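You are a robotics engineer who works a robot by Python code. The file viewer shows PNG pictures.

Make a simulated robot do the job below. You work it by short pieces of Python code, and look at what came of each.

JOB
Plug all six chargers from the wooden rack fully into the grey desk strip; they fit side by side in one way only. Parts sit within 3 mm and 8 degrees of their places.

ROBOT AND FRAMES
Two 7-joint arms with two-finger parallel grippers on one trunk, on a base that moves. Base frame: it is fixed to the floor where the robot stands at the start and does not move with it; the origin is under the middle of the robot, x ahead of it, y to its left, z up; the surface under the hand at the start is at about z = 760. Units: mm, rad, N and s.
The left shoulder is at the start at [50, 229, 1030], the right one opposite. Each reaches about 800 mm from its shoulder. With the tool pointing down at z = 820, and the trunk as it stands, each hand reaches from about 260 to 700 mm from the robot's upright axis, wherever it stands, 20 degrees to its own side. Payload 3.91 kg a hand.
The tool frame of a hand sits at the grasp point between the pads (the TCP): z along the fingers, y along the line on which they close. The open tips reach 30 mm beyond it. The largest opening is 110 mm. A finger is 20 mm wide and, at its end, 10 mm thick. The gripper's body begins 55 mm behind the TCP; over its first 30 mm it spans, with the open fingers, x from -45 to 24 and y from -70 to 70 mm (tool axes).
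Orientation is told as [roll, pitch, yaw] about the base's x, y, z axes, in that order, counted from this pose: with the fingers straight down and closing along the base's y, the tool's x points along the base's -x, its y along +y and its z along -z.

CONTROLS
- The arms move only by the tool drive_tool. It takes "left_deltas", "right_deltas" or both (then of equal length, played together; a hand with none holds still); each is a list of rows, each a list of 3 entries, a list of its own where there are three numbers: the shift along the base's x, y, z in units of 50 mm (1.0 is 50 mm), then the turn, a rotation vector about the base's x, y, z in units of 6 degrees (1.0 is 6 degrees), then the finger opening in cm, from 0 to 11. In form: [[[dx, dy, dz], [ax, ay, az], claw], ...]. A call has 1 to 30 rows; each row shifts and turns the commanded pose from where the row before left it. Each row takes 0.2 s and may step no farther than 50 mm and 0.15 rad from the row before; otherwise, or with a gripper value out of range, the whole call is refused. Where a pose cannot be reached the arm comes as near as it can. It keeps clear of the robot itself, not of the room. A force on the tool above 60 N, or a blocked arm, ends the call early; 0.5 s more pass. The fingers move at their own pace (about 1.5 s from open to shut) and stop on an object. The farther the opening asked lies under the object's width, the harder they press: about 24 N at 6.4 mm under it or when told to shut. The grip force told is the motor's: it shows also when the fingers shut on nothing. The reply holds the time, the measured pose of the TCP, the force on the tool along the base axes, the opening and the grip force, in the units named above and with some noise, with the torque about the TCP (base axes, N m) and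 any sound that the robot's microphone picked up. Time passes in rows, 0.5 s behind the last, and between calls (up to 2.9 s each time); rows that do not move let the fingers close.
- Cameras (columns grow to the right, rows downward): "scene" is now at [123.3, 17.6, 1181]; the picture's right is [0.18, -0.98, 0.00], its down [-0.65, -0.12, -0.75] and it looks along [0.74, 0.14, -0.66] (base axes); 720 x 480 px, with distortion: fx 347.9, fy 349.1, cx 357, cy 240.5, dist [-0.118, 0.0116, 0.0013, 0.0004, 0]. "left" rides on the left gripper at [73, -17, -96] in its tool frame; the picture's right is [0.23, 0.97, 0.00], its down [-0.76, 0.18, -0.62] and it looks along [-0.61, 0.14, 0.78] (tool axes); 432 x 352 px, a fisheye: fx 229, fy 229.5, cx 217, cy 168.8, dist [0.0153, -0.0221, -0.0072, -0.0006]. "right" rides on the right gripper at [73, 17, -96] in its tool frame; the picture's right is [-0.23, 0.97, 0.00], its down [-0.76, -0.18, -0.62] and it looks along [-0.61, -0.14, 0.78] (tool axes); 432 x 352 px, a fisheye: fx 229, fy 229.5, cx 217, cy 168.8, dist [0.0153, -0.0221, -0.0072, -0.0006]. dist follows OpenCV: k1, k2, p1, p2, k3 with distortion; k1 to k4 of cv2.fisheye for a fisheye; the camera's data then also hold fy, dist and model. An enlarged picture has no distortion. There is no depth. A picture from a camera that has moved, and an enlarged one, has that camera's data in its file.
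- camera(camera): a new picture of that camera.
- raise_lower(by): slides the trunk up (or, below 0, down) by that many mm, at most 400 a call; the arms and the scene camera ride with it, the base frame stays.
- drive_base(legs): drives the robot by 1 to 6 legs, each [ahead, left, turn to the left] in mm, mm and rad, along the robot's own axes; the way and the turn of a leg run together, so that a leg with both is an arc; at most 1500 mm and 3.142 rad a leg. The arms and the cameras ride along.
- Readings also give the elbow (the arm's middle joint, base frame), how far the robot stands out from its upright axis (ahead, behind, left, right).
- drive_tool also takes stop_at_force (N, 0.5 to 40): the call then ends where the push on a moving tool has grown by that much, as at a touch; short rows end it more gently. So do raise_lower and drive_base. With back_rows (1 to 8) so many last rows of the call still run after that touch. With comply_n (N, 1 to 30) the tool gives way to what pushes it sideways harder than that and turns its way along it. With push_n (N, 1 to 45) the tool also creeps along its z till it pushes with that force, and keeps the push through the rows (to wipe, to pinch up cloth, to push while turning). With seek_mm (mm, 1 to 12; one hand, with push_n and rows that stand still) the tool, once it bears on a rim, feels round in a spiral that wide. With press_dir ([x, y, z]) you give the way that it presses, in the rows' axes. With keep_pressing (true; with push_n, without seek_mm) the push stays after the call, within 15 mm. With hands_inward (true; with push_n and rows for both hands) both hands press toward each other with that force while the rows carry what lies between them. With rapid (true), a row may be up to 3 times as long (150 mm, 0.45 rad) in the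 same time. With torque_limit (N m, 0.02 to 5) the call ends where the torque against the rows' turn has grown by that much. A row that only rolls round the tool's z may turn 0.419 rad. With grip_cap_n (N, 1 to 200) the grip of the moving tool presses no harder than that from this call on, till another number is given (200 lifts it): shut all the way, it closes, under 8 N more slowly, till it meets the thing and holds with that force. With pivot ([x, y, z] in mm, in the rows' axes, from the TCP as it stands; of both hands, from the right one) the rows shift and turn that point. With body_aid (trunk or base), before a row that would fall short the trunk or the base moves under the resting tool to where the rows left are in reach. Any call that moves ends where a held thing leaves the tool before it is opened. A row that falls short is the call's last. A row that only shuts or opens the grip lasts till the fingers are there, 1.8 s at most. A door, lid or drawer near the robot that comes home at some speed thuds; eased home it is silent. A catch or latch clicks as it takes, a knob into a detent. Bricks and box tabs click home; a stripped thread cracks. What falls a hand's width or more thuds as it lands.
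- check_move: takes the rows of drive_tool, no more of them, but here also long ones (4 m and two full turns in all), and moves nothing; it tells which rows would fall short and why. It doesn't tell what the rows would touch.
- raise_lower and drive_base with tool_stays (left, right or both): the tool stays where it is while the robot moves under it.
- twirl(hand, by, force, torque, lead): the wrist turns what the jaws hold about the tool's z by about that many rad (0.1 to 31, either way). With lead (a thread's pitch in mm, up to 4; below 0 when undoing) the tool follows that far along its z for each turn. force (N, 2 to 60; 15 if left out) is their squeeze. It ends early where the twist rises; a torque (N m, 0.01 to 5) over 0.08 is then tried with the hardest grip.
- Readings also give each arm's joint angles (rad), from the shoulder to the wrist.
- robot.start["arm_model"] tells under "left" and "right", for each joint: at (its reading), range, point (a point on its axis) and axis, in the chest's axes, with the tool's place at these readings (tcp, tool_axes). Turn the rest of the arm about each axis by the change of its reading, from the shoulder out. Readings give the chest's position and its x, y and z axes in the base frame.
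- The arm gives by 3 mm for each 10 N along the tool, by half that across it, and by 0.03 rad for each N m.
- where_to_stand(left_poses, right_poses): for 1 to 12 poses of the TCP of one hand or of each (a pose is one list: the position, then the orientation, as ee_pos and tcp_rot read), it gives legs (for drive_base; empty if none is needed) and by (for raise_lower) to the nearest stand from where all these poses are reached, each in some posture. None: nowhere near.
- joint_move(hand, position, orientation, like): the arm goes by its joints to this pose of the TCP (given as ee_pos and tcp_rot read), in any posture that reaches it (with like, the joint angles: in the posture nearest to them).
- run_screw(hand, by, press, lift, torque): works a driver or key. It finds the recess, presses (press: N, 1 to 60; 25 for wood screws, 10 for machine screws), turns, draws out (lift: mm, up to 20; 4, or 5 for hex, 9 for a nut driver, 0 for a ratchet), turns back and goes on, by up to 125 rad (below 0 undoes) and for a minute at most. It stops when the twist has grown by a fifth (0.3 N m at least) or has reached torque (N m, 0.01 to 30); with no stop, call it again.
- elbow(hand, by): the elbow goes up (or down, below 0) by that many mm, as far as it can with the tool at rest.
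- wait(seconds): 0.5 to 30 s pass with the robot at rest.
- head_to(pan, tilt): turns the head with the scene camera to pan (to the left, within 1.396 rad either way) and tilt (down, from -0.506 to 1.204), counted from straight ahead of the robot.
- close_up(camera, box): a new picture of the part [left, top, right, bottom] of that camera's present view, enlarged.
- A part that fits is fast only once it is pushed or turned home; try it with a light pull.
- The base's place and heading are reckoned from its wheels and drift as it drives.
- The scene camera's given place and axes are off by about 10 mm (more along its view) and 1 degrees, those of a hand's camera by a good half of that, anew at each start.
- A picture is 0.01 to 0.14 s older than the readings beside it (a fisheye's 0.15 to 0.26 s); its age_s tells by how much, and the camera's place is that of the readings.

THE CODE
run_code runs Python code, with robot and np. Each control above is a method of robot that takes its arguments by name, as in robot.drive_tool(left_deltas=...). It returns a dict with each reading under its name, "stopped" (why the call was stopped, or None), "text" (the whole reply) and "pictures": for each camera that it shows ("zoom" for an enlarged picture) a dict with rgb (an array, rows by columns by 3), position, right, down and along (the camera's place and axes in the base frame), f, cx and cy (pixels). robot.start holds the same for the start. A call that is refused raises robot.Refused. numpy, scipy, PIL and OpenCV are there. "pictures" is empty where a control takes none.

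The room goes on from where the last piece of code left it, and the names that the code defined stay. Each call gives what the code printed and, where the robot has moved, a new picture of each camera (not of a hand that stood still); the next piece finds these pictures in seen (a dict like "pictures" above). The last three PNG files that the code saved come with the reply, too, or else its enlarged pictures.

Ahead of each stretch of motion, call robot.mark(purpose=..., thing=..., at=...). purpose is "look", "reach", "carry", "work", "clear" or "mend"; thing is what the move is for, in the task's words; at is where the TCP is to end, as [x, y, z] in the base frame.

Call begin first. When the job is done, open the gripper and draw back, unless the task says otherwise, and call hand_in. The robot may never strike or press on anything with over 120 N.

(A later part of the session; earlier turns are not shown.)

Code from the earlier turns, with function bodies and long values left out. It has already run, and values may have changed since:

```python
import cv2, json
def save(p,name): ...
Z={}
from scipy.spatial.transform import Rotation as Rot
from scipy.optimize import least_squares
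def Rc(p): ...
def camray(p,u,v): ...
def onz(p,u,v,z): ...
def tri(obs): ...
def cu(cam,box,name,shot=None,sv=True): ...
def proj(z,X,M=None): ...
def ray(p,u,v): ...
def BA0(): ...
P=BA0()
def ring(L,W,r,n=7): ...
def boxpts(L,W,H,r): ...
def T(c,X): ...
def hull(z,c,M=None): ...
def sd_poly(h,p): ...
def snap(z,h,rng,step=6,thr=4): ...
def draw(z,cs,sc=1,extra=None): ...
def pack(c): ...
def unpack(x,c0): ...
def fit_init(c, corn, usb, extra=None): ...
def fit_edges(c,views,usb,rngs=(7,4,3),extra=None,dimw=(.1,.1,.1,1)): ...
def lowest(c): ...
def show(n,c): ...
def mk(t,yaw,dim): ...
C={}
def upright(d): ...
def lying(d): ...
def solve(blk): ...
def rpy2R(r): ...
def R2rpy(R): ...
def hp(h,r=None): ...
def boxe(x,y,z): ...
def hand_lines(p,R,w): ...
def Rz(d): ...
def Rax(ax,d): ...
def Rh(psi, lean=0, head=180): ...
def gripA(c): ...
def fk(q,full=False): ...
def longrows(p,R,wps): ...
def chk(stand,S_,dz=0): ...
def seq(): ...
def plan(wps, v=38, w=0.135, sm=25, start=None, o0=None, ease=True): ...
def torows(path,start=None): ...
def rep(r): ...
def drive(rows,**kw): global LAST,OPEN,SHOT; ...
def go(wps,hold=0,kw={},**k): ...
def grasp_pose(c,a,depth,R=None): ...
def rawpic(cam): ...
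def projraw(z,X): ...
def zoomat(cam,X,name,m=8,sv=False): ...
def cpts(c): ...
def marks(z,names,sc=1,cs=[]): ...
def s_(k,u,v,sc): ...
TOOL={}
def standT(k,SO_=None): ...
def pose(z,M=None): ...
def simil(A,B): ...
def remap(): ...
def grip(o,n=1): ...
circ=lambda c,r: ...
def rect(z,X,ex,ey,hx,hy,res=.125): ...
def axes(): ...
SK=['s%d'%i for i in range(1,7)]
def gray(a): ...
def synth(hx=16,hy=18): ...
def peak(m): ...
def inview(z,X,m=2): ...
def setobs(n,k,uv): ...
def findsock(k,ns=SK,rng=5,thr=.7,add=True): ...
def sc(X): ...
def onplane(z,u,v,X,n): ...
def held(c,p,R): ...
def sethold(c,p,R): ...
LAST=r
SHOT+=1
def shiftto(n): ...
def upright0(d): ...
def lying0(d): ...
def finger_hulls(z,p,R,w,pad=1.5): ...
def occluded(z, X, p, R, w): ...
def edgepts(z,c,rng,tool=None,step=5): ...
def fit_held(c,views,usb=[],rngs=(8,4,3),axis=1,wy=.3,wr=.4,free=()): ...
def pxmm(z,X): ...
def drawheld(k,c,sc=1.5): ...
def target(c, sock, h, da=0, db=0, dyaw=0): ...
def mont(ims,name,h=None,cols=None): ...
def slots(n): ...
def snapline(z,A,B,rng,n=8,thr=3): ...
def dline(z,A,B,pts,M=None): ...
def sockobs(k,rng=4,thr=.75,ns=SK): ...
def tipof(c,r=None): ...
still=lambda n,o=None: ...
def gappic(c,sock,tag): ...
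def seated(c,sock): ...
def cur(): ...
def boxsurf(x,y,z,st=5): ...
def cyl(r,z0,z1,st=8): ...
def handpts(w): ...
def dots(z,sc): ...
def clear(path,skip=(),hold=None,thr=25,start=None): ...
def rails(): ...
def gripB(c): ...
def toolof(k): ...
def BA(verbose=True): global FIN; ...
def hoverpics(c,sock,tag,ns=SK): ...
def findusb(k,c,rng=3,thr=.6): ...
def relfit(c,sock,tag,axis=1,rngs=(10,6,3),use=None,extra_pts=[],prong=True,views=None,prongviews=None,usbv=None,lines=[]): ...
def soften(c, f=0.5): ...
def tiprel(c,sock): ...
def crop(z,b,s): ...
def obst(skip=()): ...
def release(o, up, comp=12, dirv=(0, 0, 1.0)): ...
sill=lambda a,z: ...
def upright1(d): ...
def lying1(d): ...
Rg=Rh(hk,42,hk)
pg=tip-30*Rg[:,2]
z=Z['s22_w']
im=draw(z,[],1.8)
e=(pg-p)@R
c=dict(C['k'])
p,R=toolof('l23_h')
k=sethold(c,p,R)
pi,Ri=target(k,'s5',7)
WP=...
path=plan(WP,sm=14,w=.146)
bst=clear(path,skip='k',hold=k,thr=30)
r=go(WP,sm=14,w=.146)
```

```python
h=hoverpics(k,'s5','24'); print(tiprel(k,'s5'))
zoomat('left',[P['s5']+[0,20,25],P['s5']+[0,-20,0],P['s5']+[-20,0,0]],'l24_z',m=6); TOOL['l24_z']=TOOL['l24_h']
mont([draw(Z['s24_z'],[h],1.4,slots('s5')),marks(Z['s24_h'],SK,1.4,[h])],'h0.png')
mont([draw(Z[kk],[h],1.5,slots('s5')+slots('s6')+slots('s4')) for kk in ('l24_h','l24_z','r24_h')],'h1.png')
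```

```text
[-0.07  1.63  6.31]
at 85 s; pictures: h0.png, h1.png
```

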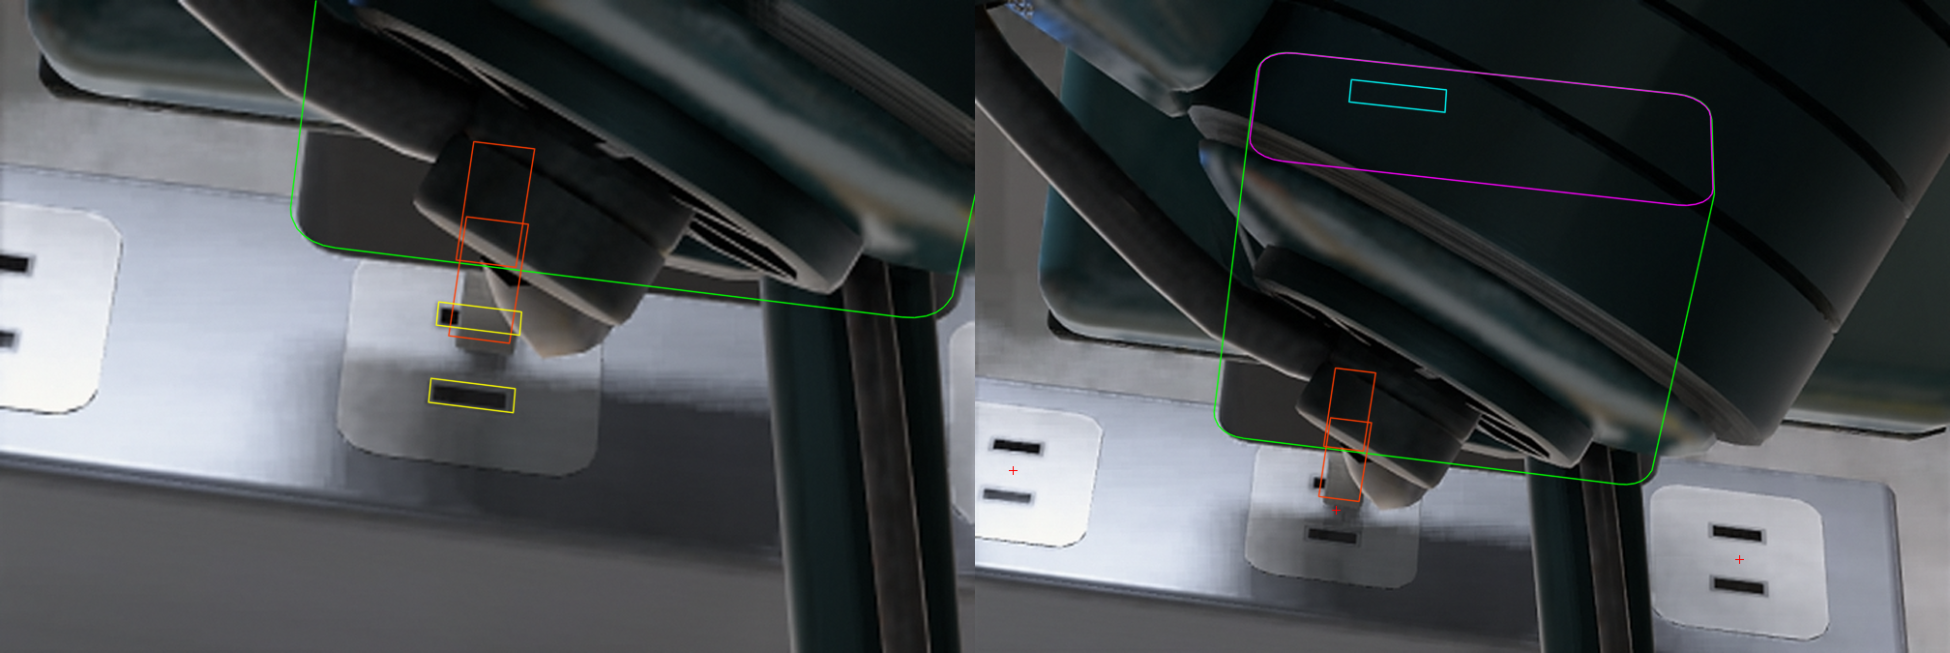

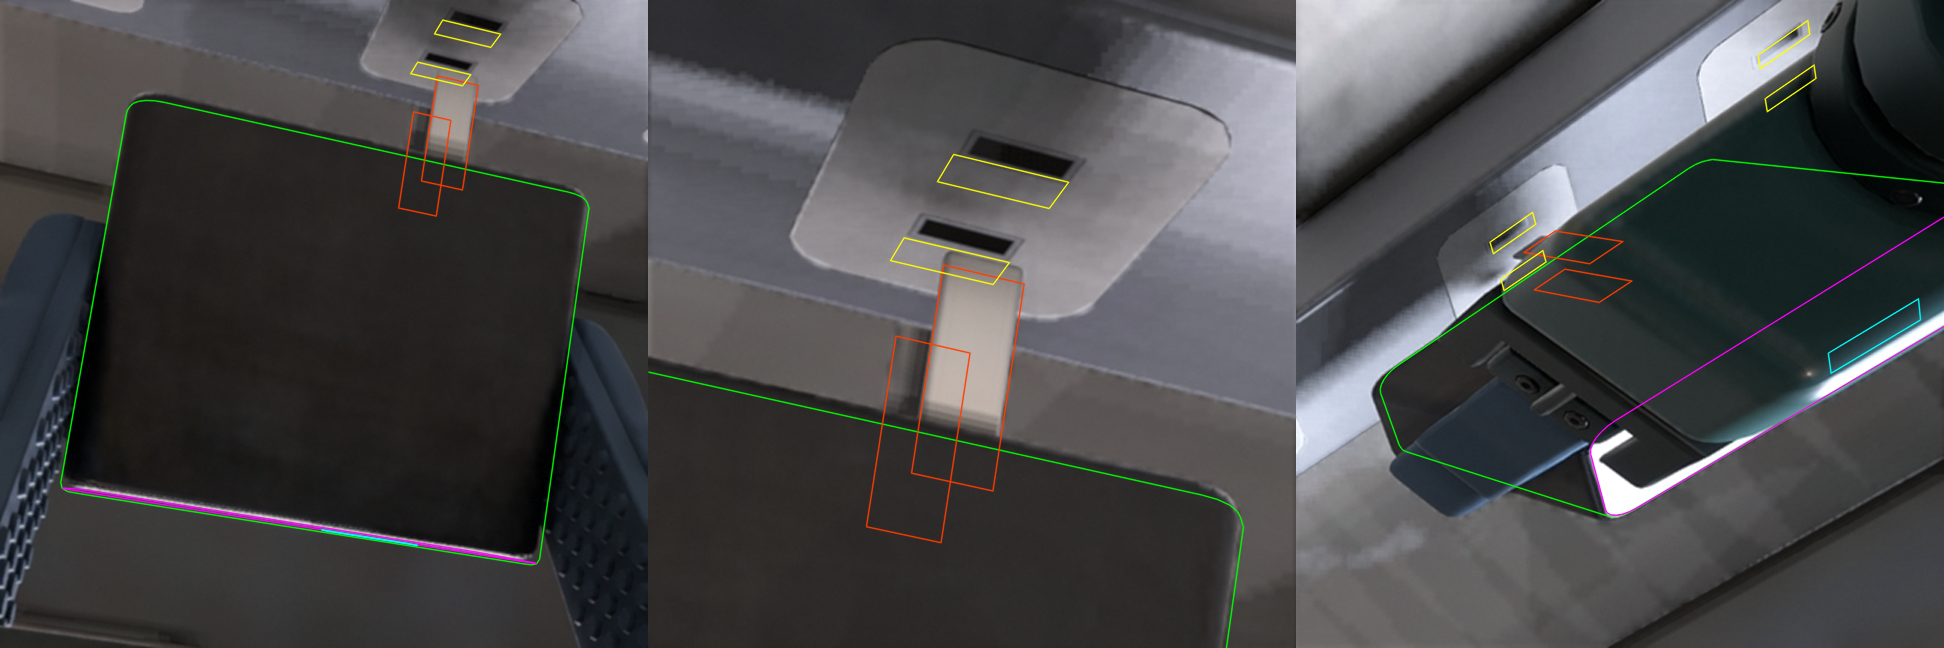

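```python
zoomat('right',[P['s5']+[0,15,22],P['s5']+[0,-15,0],P['s5']+[-18,0,0]],'r24_z',m=1); TOOL['r24_z']=TOOL['l24_h']
zoomat('right',[P['s6']+[0,15,0],P['s6']+[0,-15,0],P['s6']+[-18,0,0]],'r24_6',m=4)
zoomat('scene',[P['s4'],P['s6']],'s24_s',m=10)
zoomat('left',[P['s6']],'l24_6',m=22); zoomat('left',[P['s4']],'l24_4',m=22)
k2=relfit(k,'s5','24',axis=0,use=['s4','s5','s6'],views=['l24_h'],prongviews=['l24_z'],usbv=[],rngs=(12,8,4))
d=held(k2,*cur())
mont([draw(Z['r24_z'],[],2),draw(Z['r24_z'],[d],2,slots('s5'))],'h2.png')
mont([draw(Z['l24_z'],[d],1.5,slots('s5')),draw(Z['l24_h'],[d],1.5),draw(Z['r24_h'],[d],1.5,slots('s5'))],'h1.png')
```

```text
socks ['s24_h', 'l24_s', 's24_s', 's24_s', 'l24_4'] hand err [0.43 0.02 0.86] [ 0.11 -0.08 -0.06] in hand [-19.56  -0.1    6.07] [0.   0.11 0.13] pa -12.48 usb [-12.48   5.39] dim [66.48 29.29 52.72  5.02]
TIP along,across,up [-0.3   3.42  5.85] sd [0.76 1.27 0.84] rot [-0.38  0.38 -0.15]
at 85 s; pictures: h0.png, h2.png, h1.png
```

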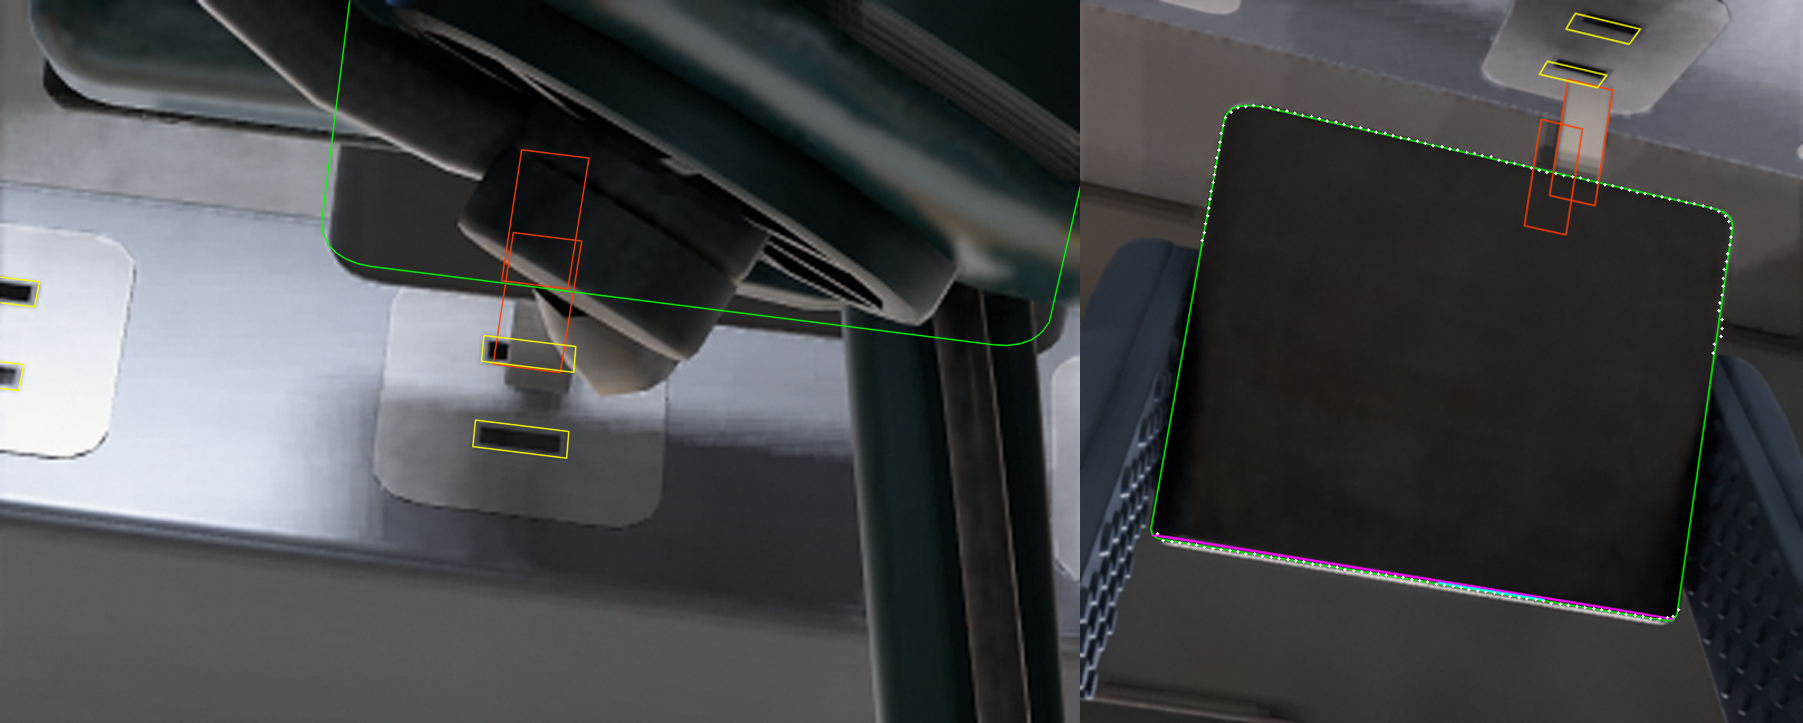

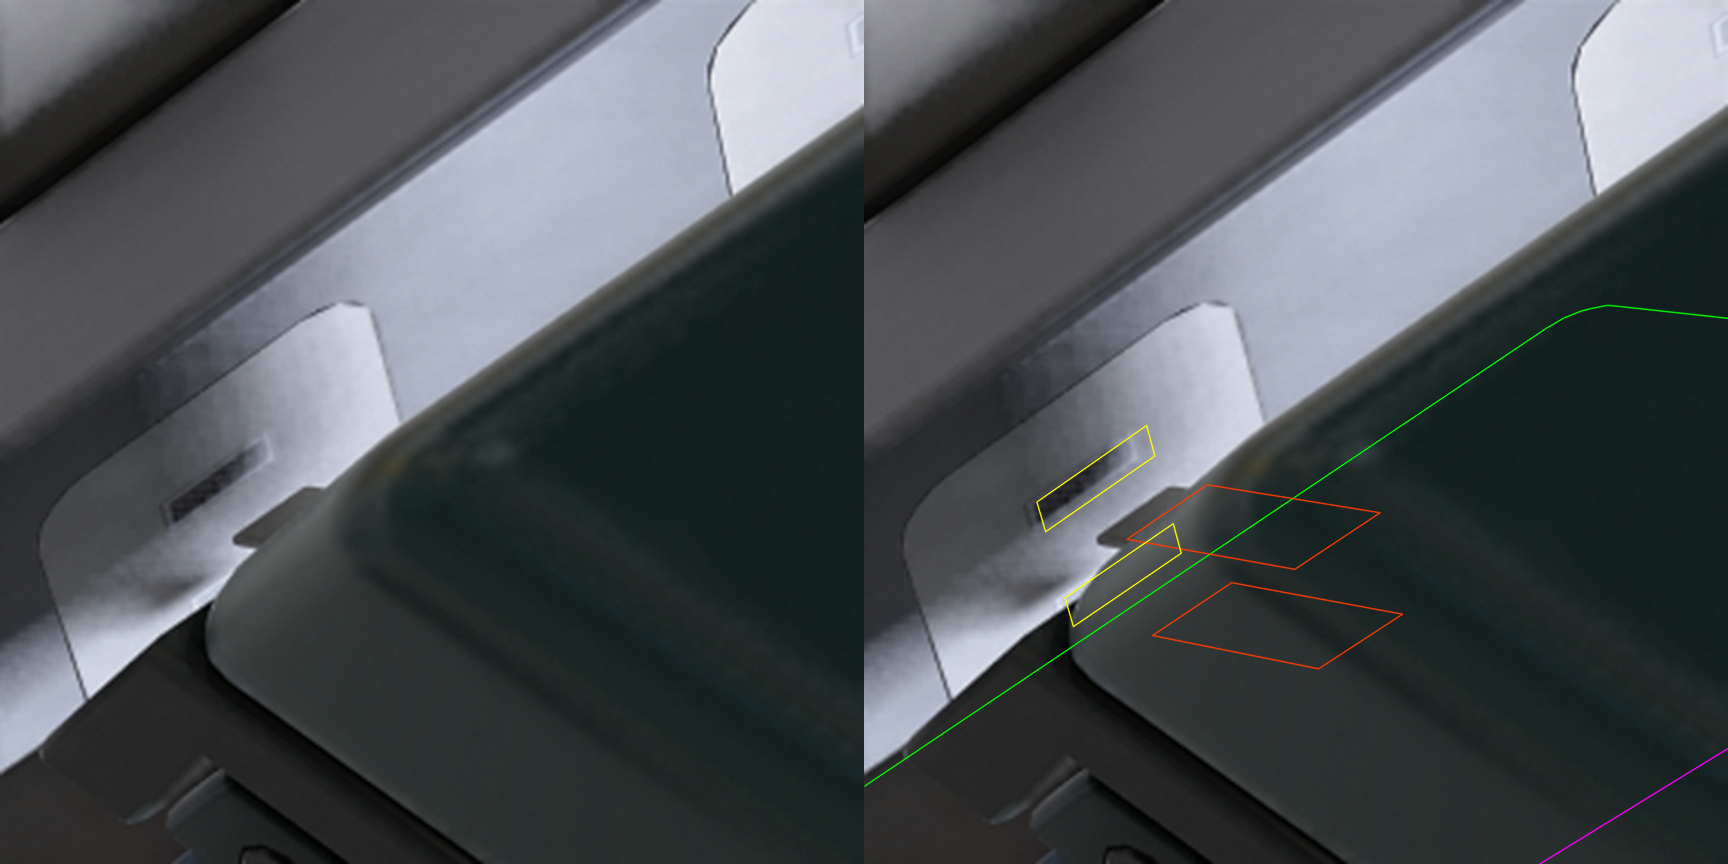

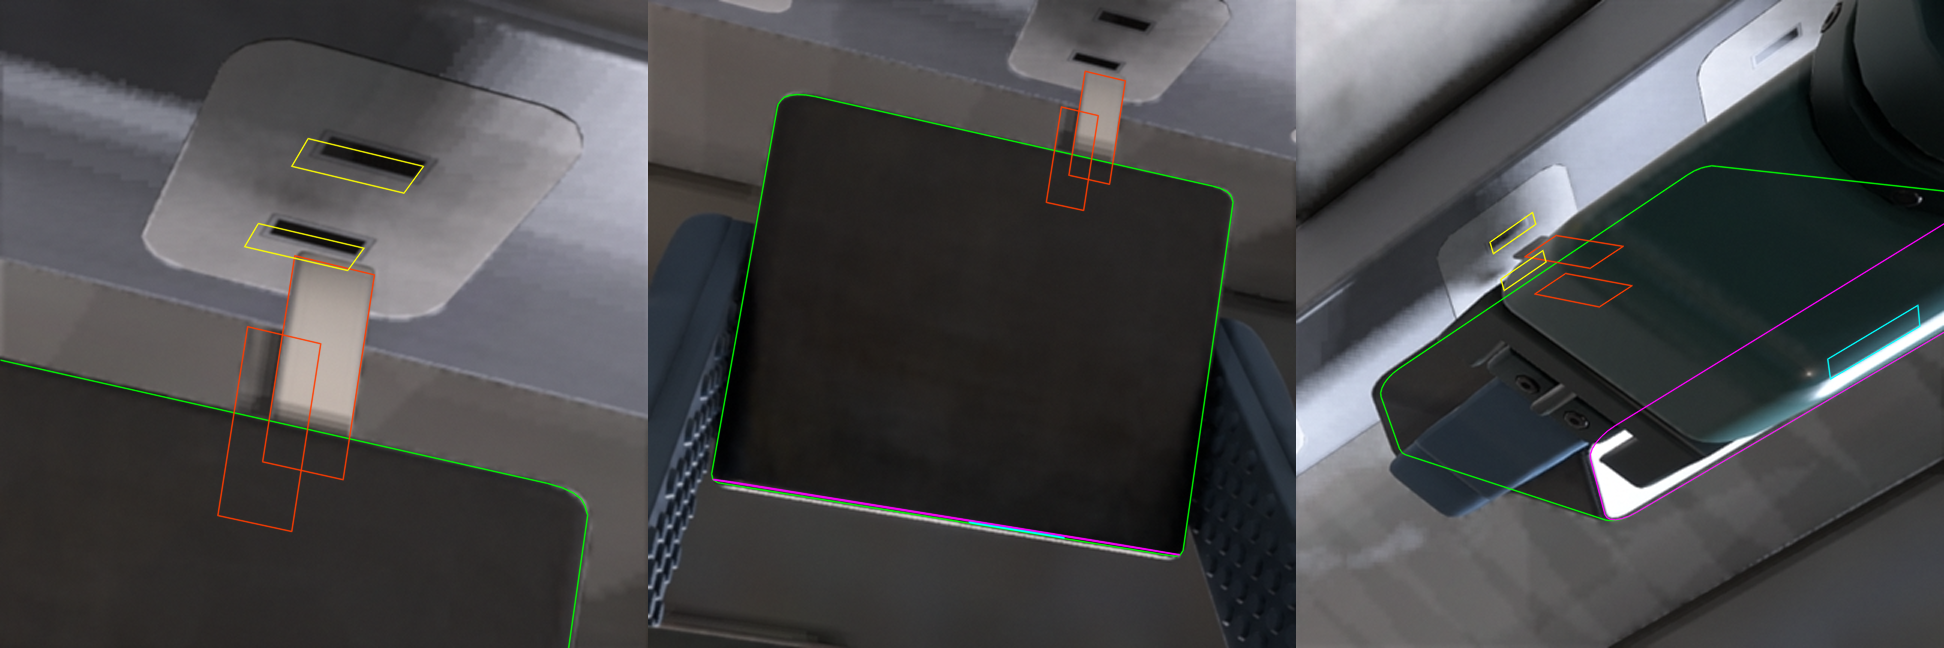

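```python
def tipdelta(sock,obs):
    ex,ey=axes(); Rw=np.stack([ex,ey,[0,0,1]],1); X=P[sock]-6.35*ey
    def res(d): return np.concatenate([((proj(Z[kk],X+Rw@d)[0]-proj(Z[kk],X)[0])-(np.array(t)-np.array(s))/sc_)/pxmm(Z[kk],X) for kk,sc_,s,t in obs])
    s=least_squares(res,[0,0,6.]); print('delta',s.x,'res mm',s.fun,'sd',np.sqrt(np.diag(np.linalg.inv(s.jac.T@s.jac)))*.2); return s.x
dl=tipdelta('s5',[('s24_z',1.5,(520,439),(536,389)),('l24_z',1.5,(373,157),(336.5,260.5)),('r24_z',2,(218,479),(268,515))])
print(findsock('l24_z',['s5'],rng=7,add=False),findsock('l24_6',['s6'],rng=7,add=False),findsock('l24_4',['s4'],rng=7,add=False))
def big(kk,c,r,s): 
    z=Z[kk]['rgb']; x,y=int(c[0]),int(c[1]); im=cv2.resize(z[y-r:y+r,x-r:x+r],None,fx=s,fy=s,interpolation=cv2.INTER_CUBIC).astype(float); lo,hi=np.percentile(im,[1,99]); return np.clip((im-lo)/(hi-lo)*255,0,255).astype(np.uint8)
mont([big('s24_z',(352,270),60,5),big('l24_z',(236,140),75,4),big('r24_z',(122,250),60,5)],'h0.png')
```

```text
delta [1.2 1.7 6.3] res mm [ 0.51 -0.98  0.12 -1.06  0.25 -0.24] sd [0.15 0.35 0.27]
l24_z {'s5': (0.76, np.float32(-0.57), np.float32(-1.82))}
l24_6 {'s6': (0.9, np.float32(-2.73), np.float32(-3.96))}
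l24_4 {'s4': (0.93, np.float32(-0.01), np.float32(0.01))}
{'s5': (0.76, np.float32(-0.57), np.float32(-1.82))} {'s6': (0.9, np.float32(-2.73), np.float32(-3.96))} {'s4': (0.93, np.float32(-0.01), np.float32(0.01))}
at 85 s; pictures: h0.png
```

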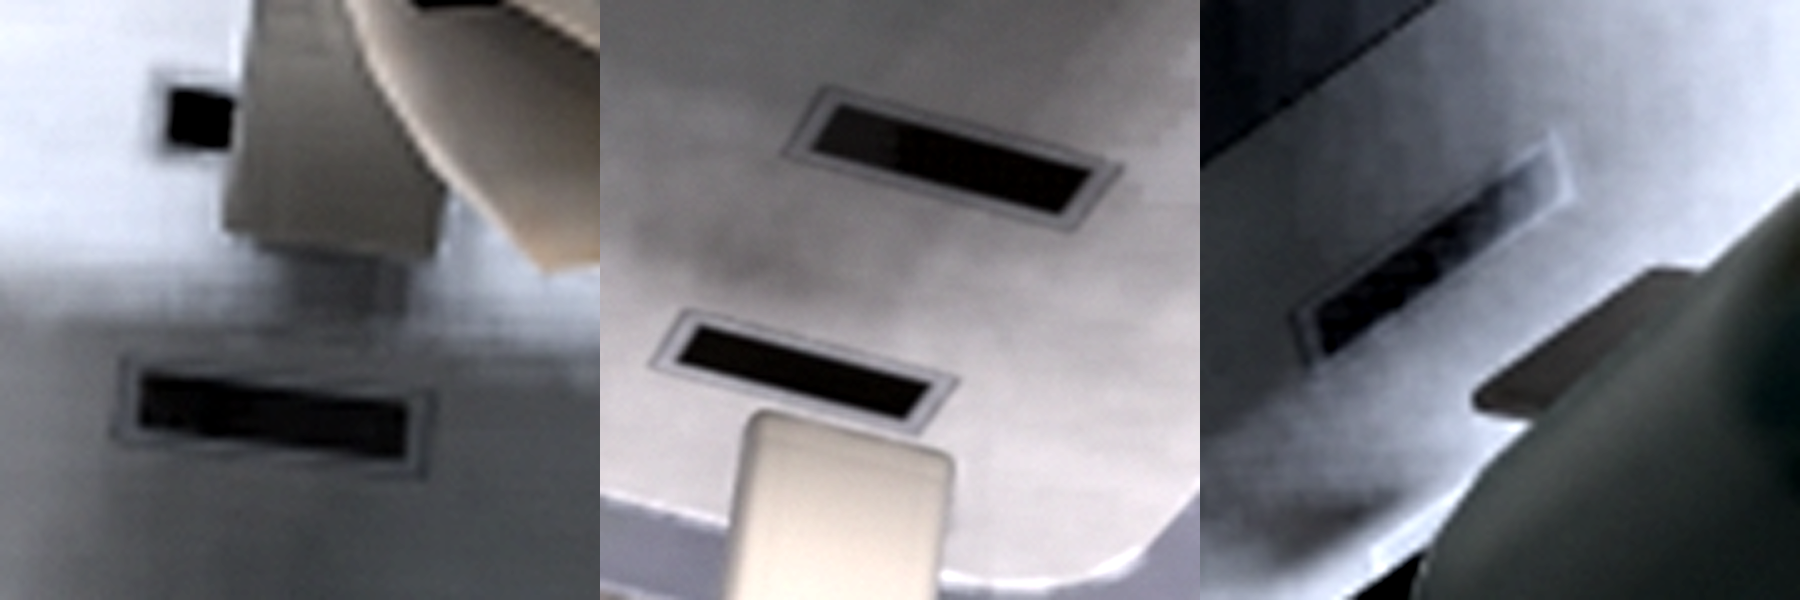

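```python
print({kk:Z[kk]['age_s'] for kk in ('s24_z','l24_z','r24_z')})
r=robot.wait(seconds=0.5); LAST=r; SHOT+=1; rep(r)
h=hoverpics(k,'s5','25'); print(tiprel(k,'s5'))
zoomat('left',[P['s5']+[0,20,25],P['s5']+[0,-20,0],P['s5']+[-20,0,0]],'l25_z',m=6); TOOL['l25_z']=TOOL['l25_h']
zoomat('right',[P['s5']+[0,15,22],P['s5']+[0,-15,0],P['s5']+[-18,0,0]],'r25_z',m=1)
zoomat('scene',[P['s4'],P['s6']],'s25_s',m=10); zoomat('left',[P['s6']],'l25_6',m=22); zoomat('left',[P['s4']],'l25_4',m=22)
mont([draw(Z[kk],[h],1.5,slots('s5')) for kk in ('s25_z','l25_z')],'h0.png'); mont([draw(Z['r25_z'],[h],2,slots('s5'))],'h1.png')
```

```text
{'s24_z': 0.032, 'l24_z': 0.234, 'r24_z': 0.182}
t 85.9 stopped None | pos [653.3, 15.2, 854.0] rot [0.002, -0.836, 0.031] F [0.3, 0.1, -1.2] T [-0.02, 0.02, 0.02] w 66.7 gf 24.1 q [1.967, 0.915, -2.196, 2.175, -2.358, 1.466, -1.148] elbow [542.5, 287.7, 1093.4] chest [87.9, 28.4, 1025.6]
  >> stops so far: 1
[-0.16  1.48  6.46]
at 86 s; pictures: scene, h0.png, h1.png
```

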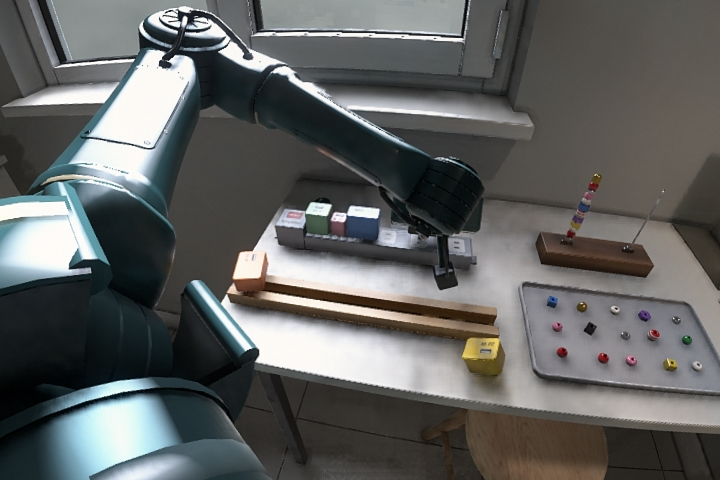

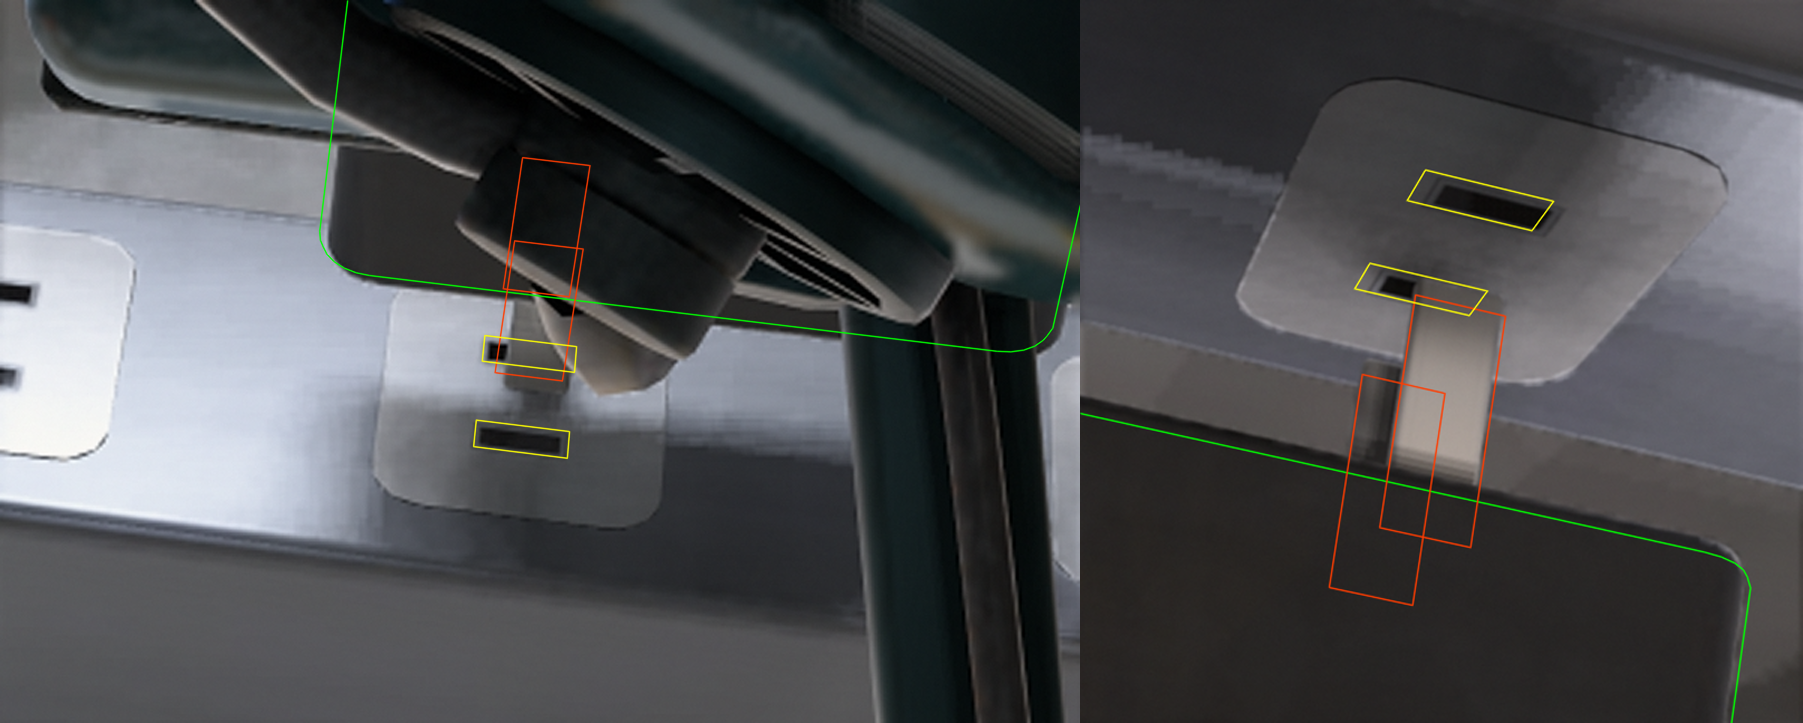

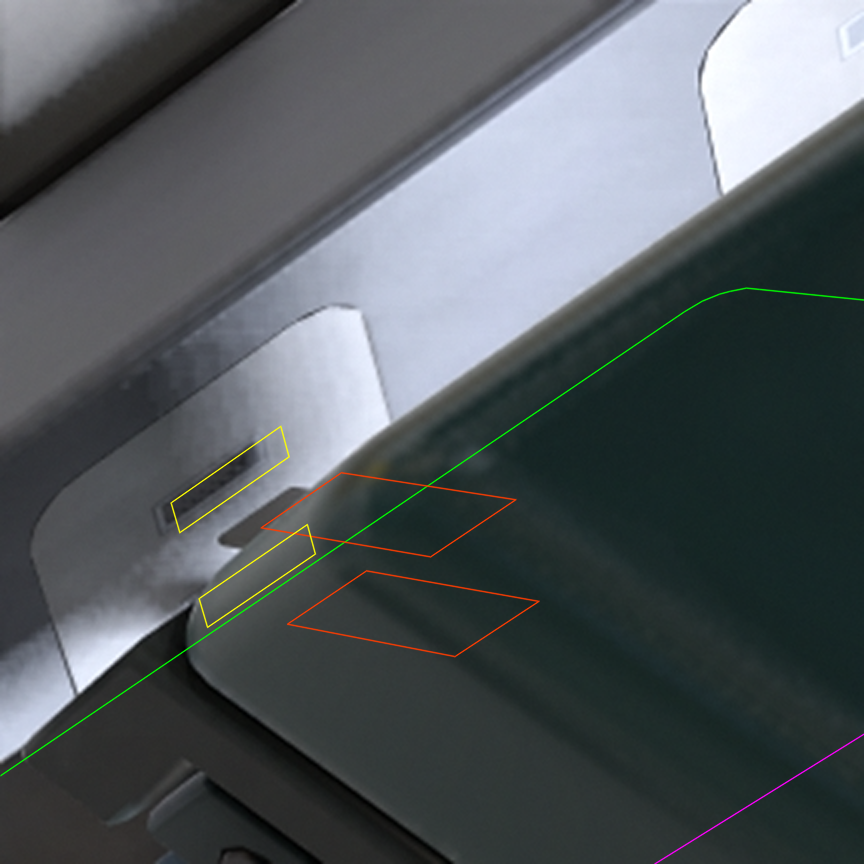

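```python
mont([big('s25_z',(352,270),60,5),big('l25_z',(260,165),75,4),big('r25_z',(116,250),60,5)],'h0.png')
print(findsock('l25_z',['s5'],rng=7,add=False),findsock('l25_6',['s6'],rng=7,add=False),findsock('l25_4',['s4'],rng=7,add=False))
```

```text
l25_z {'s5': (0.56, np.float32(-0.93), np.float32(0.34))}
l25_6 {'s6': (0.94, np.float32(-1.44), np.float32(-0.14))}
l25_4 {'s4': (0.95, np.float32(-1.14), np.float32(0.83))}
{'s5': (0.56, np.float32(-0.93), np.float32(0.34))} {'s6': (0.94, np.float32(-1.44), np.float32(-0.14))} {'s4': (0.95, np.float32(-1.14), np.float32(0.83))}
at 86 s; pictures: h0.png
```

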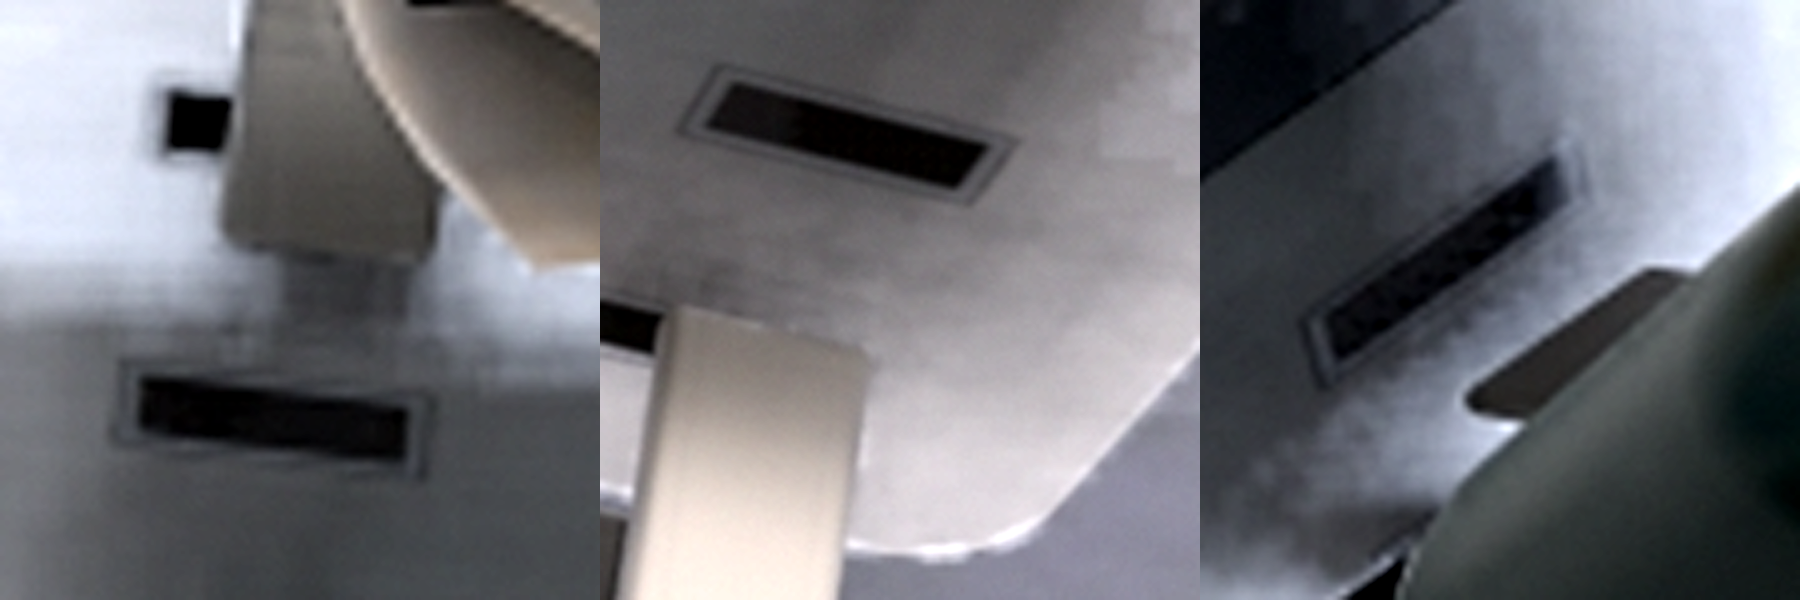

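```python
dl=tipdelta('s5',[('s25_z',5,(272,419),(325,253)),('l25_z',4,(849,135),(771,326)),('r25_z',5,(1444,258),(1555,335))])
k2=relfit(k,'s5','25',axis=0,use=['s4','s6'],views=['l25_h'],prongviews=['l25_z'],usbv=[],rngs=(12,8,4))
```

```text
delta [0.81 1.97 4.84] res mm [-0.02 -0.11  0.06  0.08 -0.14 -0.08] sd [0.15 0.36 0.27]
socks ['s25_h', 'l25_s', 'l25_s', 's25_s', 's25_s', 'l25_6', 'l25_4'] hand err [-0.74 -0.99  0.37] [-0.24  0.08  0.07] in hand [-19.57  -0.07   6.2 ] [0.02 0.41 0.09] pa -12.44 usb [-12.44   5.39] dim [66.47 29.23 52.7   5.02]
TIP along,across,up [0.96 1.63 5.31] sd [0.24 0.57 0.31] rot [-0.86 -0.05  0.05]
at 86 s; pictures: h0.png, h1.png
```

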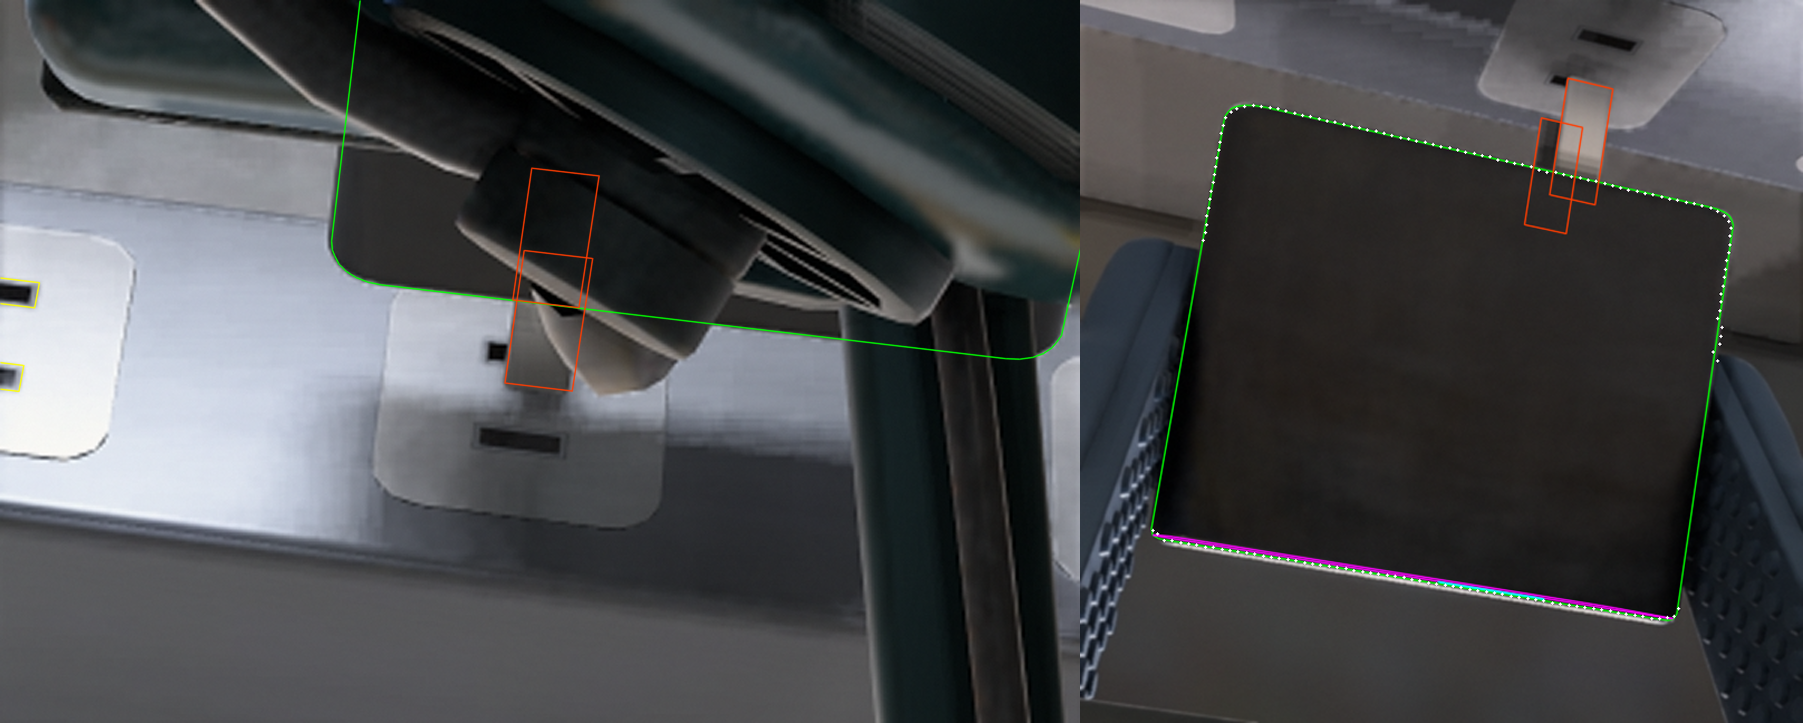

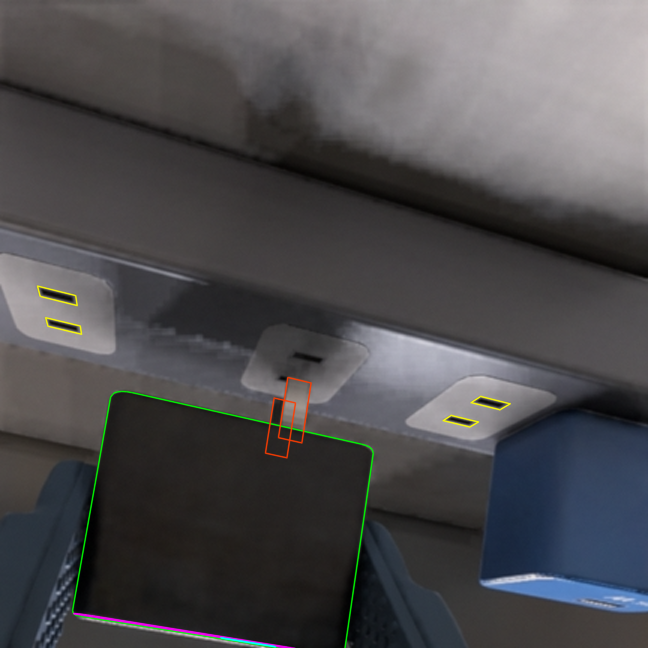

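```python
def settip(c,sock,d):
    p,R=cur(); ex,ey=axes(); Rw=np.stack([ex,ey,[0,0,1]],1); h=held(c,p,R); h['t']=h['t']+Rw@(np.array(d)-tiprel(c,sock)); return sethold(h,p,R)
k3=settip(soften(k2,.7),'s5',[0.85,2.15,5.05])
robot.mark(purpose='work',thing='black 65 W charger',at=target(k3,'s5',-16)[0].tolist())
path=[(*target(k3,'s5',h_),50) for h_ in (3.5,2,0.5,-1.5,-4,-6)]
r=drive(torows(path),stop_at_force=9); tp=tiprel(k3,'s5'); print(tp)
if tp[2]<-2.4:
    r=drive(still(11),push_n=32,comply_n=4,press_dir=[0,0,-1]); print(tiprel(k3,'s5'))
gappic(k3,'s5','26')
zoomat('left',[P['s5']+[0,30,25],P['s5']+[0,-50,0],P['s5']+[-20,0,0]],'l26_z',m=6)
mont([draw(Z['l26_z'],[seated(k3,'s5')],2),draw(Z['l26_h'],[held(k3,*cur())],2)],'h1.png')
```

```text
t 87.3 stopped None | pos [649.2, 16.4, 844.0] rot [0.004, -0.854, 0.031] F [1.2, -1.5, 1.4] T [-0.05, -0.08, -0.04] w 66.7 gf 23.9 q [1.941, 0.906, -2.21, 2.185, -2.402, 1.477, -1.112] elbow [543.8, 282.8, 1087.2] chest [87.8, 28.3, 1025.7]
  >> left joints allow a turn about the tool's z of: [2.094, -4.712] / stops so far: 1
[ 1.76 -0.33 -4.23]
t 89.7 stopped None | pos [649.0, 14.7, 832.5] rot [0.021, -0.888, 0.02] F [-1.7, 5.2, 30.2] T [0.15, -0.3, -0.04] w 66.8 gf 24.3 q [1.894, 0.878, -2.224, 2.171, -2.464, 1.496, -1.07] elbow [550.2, 276.6, 1078.4] chest [85.6, 28.7, 1025.3]
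  >> left joints allow a turn about the tool's z of: [2.094, -4.538] / heard: snap / stops so far: 1
[  0.78   1.06 -14.98]
at 90 s; pictures: scene, left, h0.png, h1.png
```

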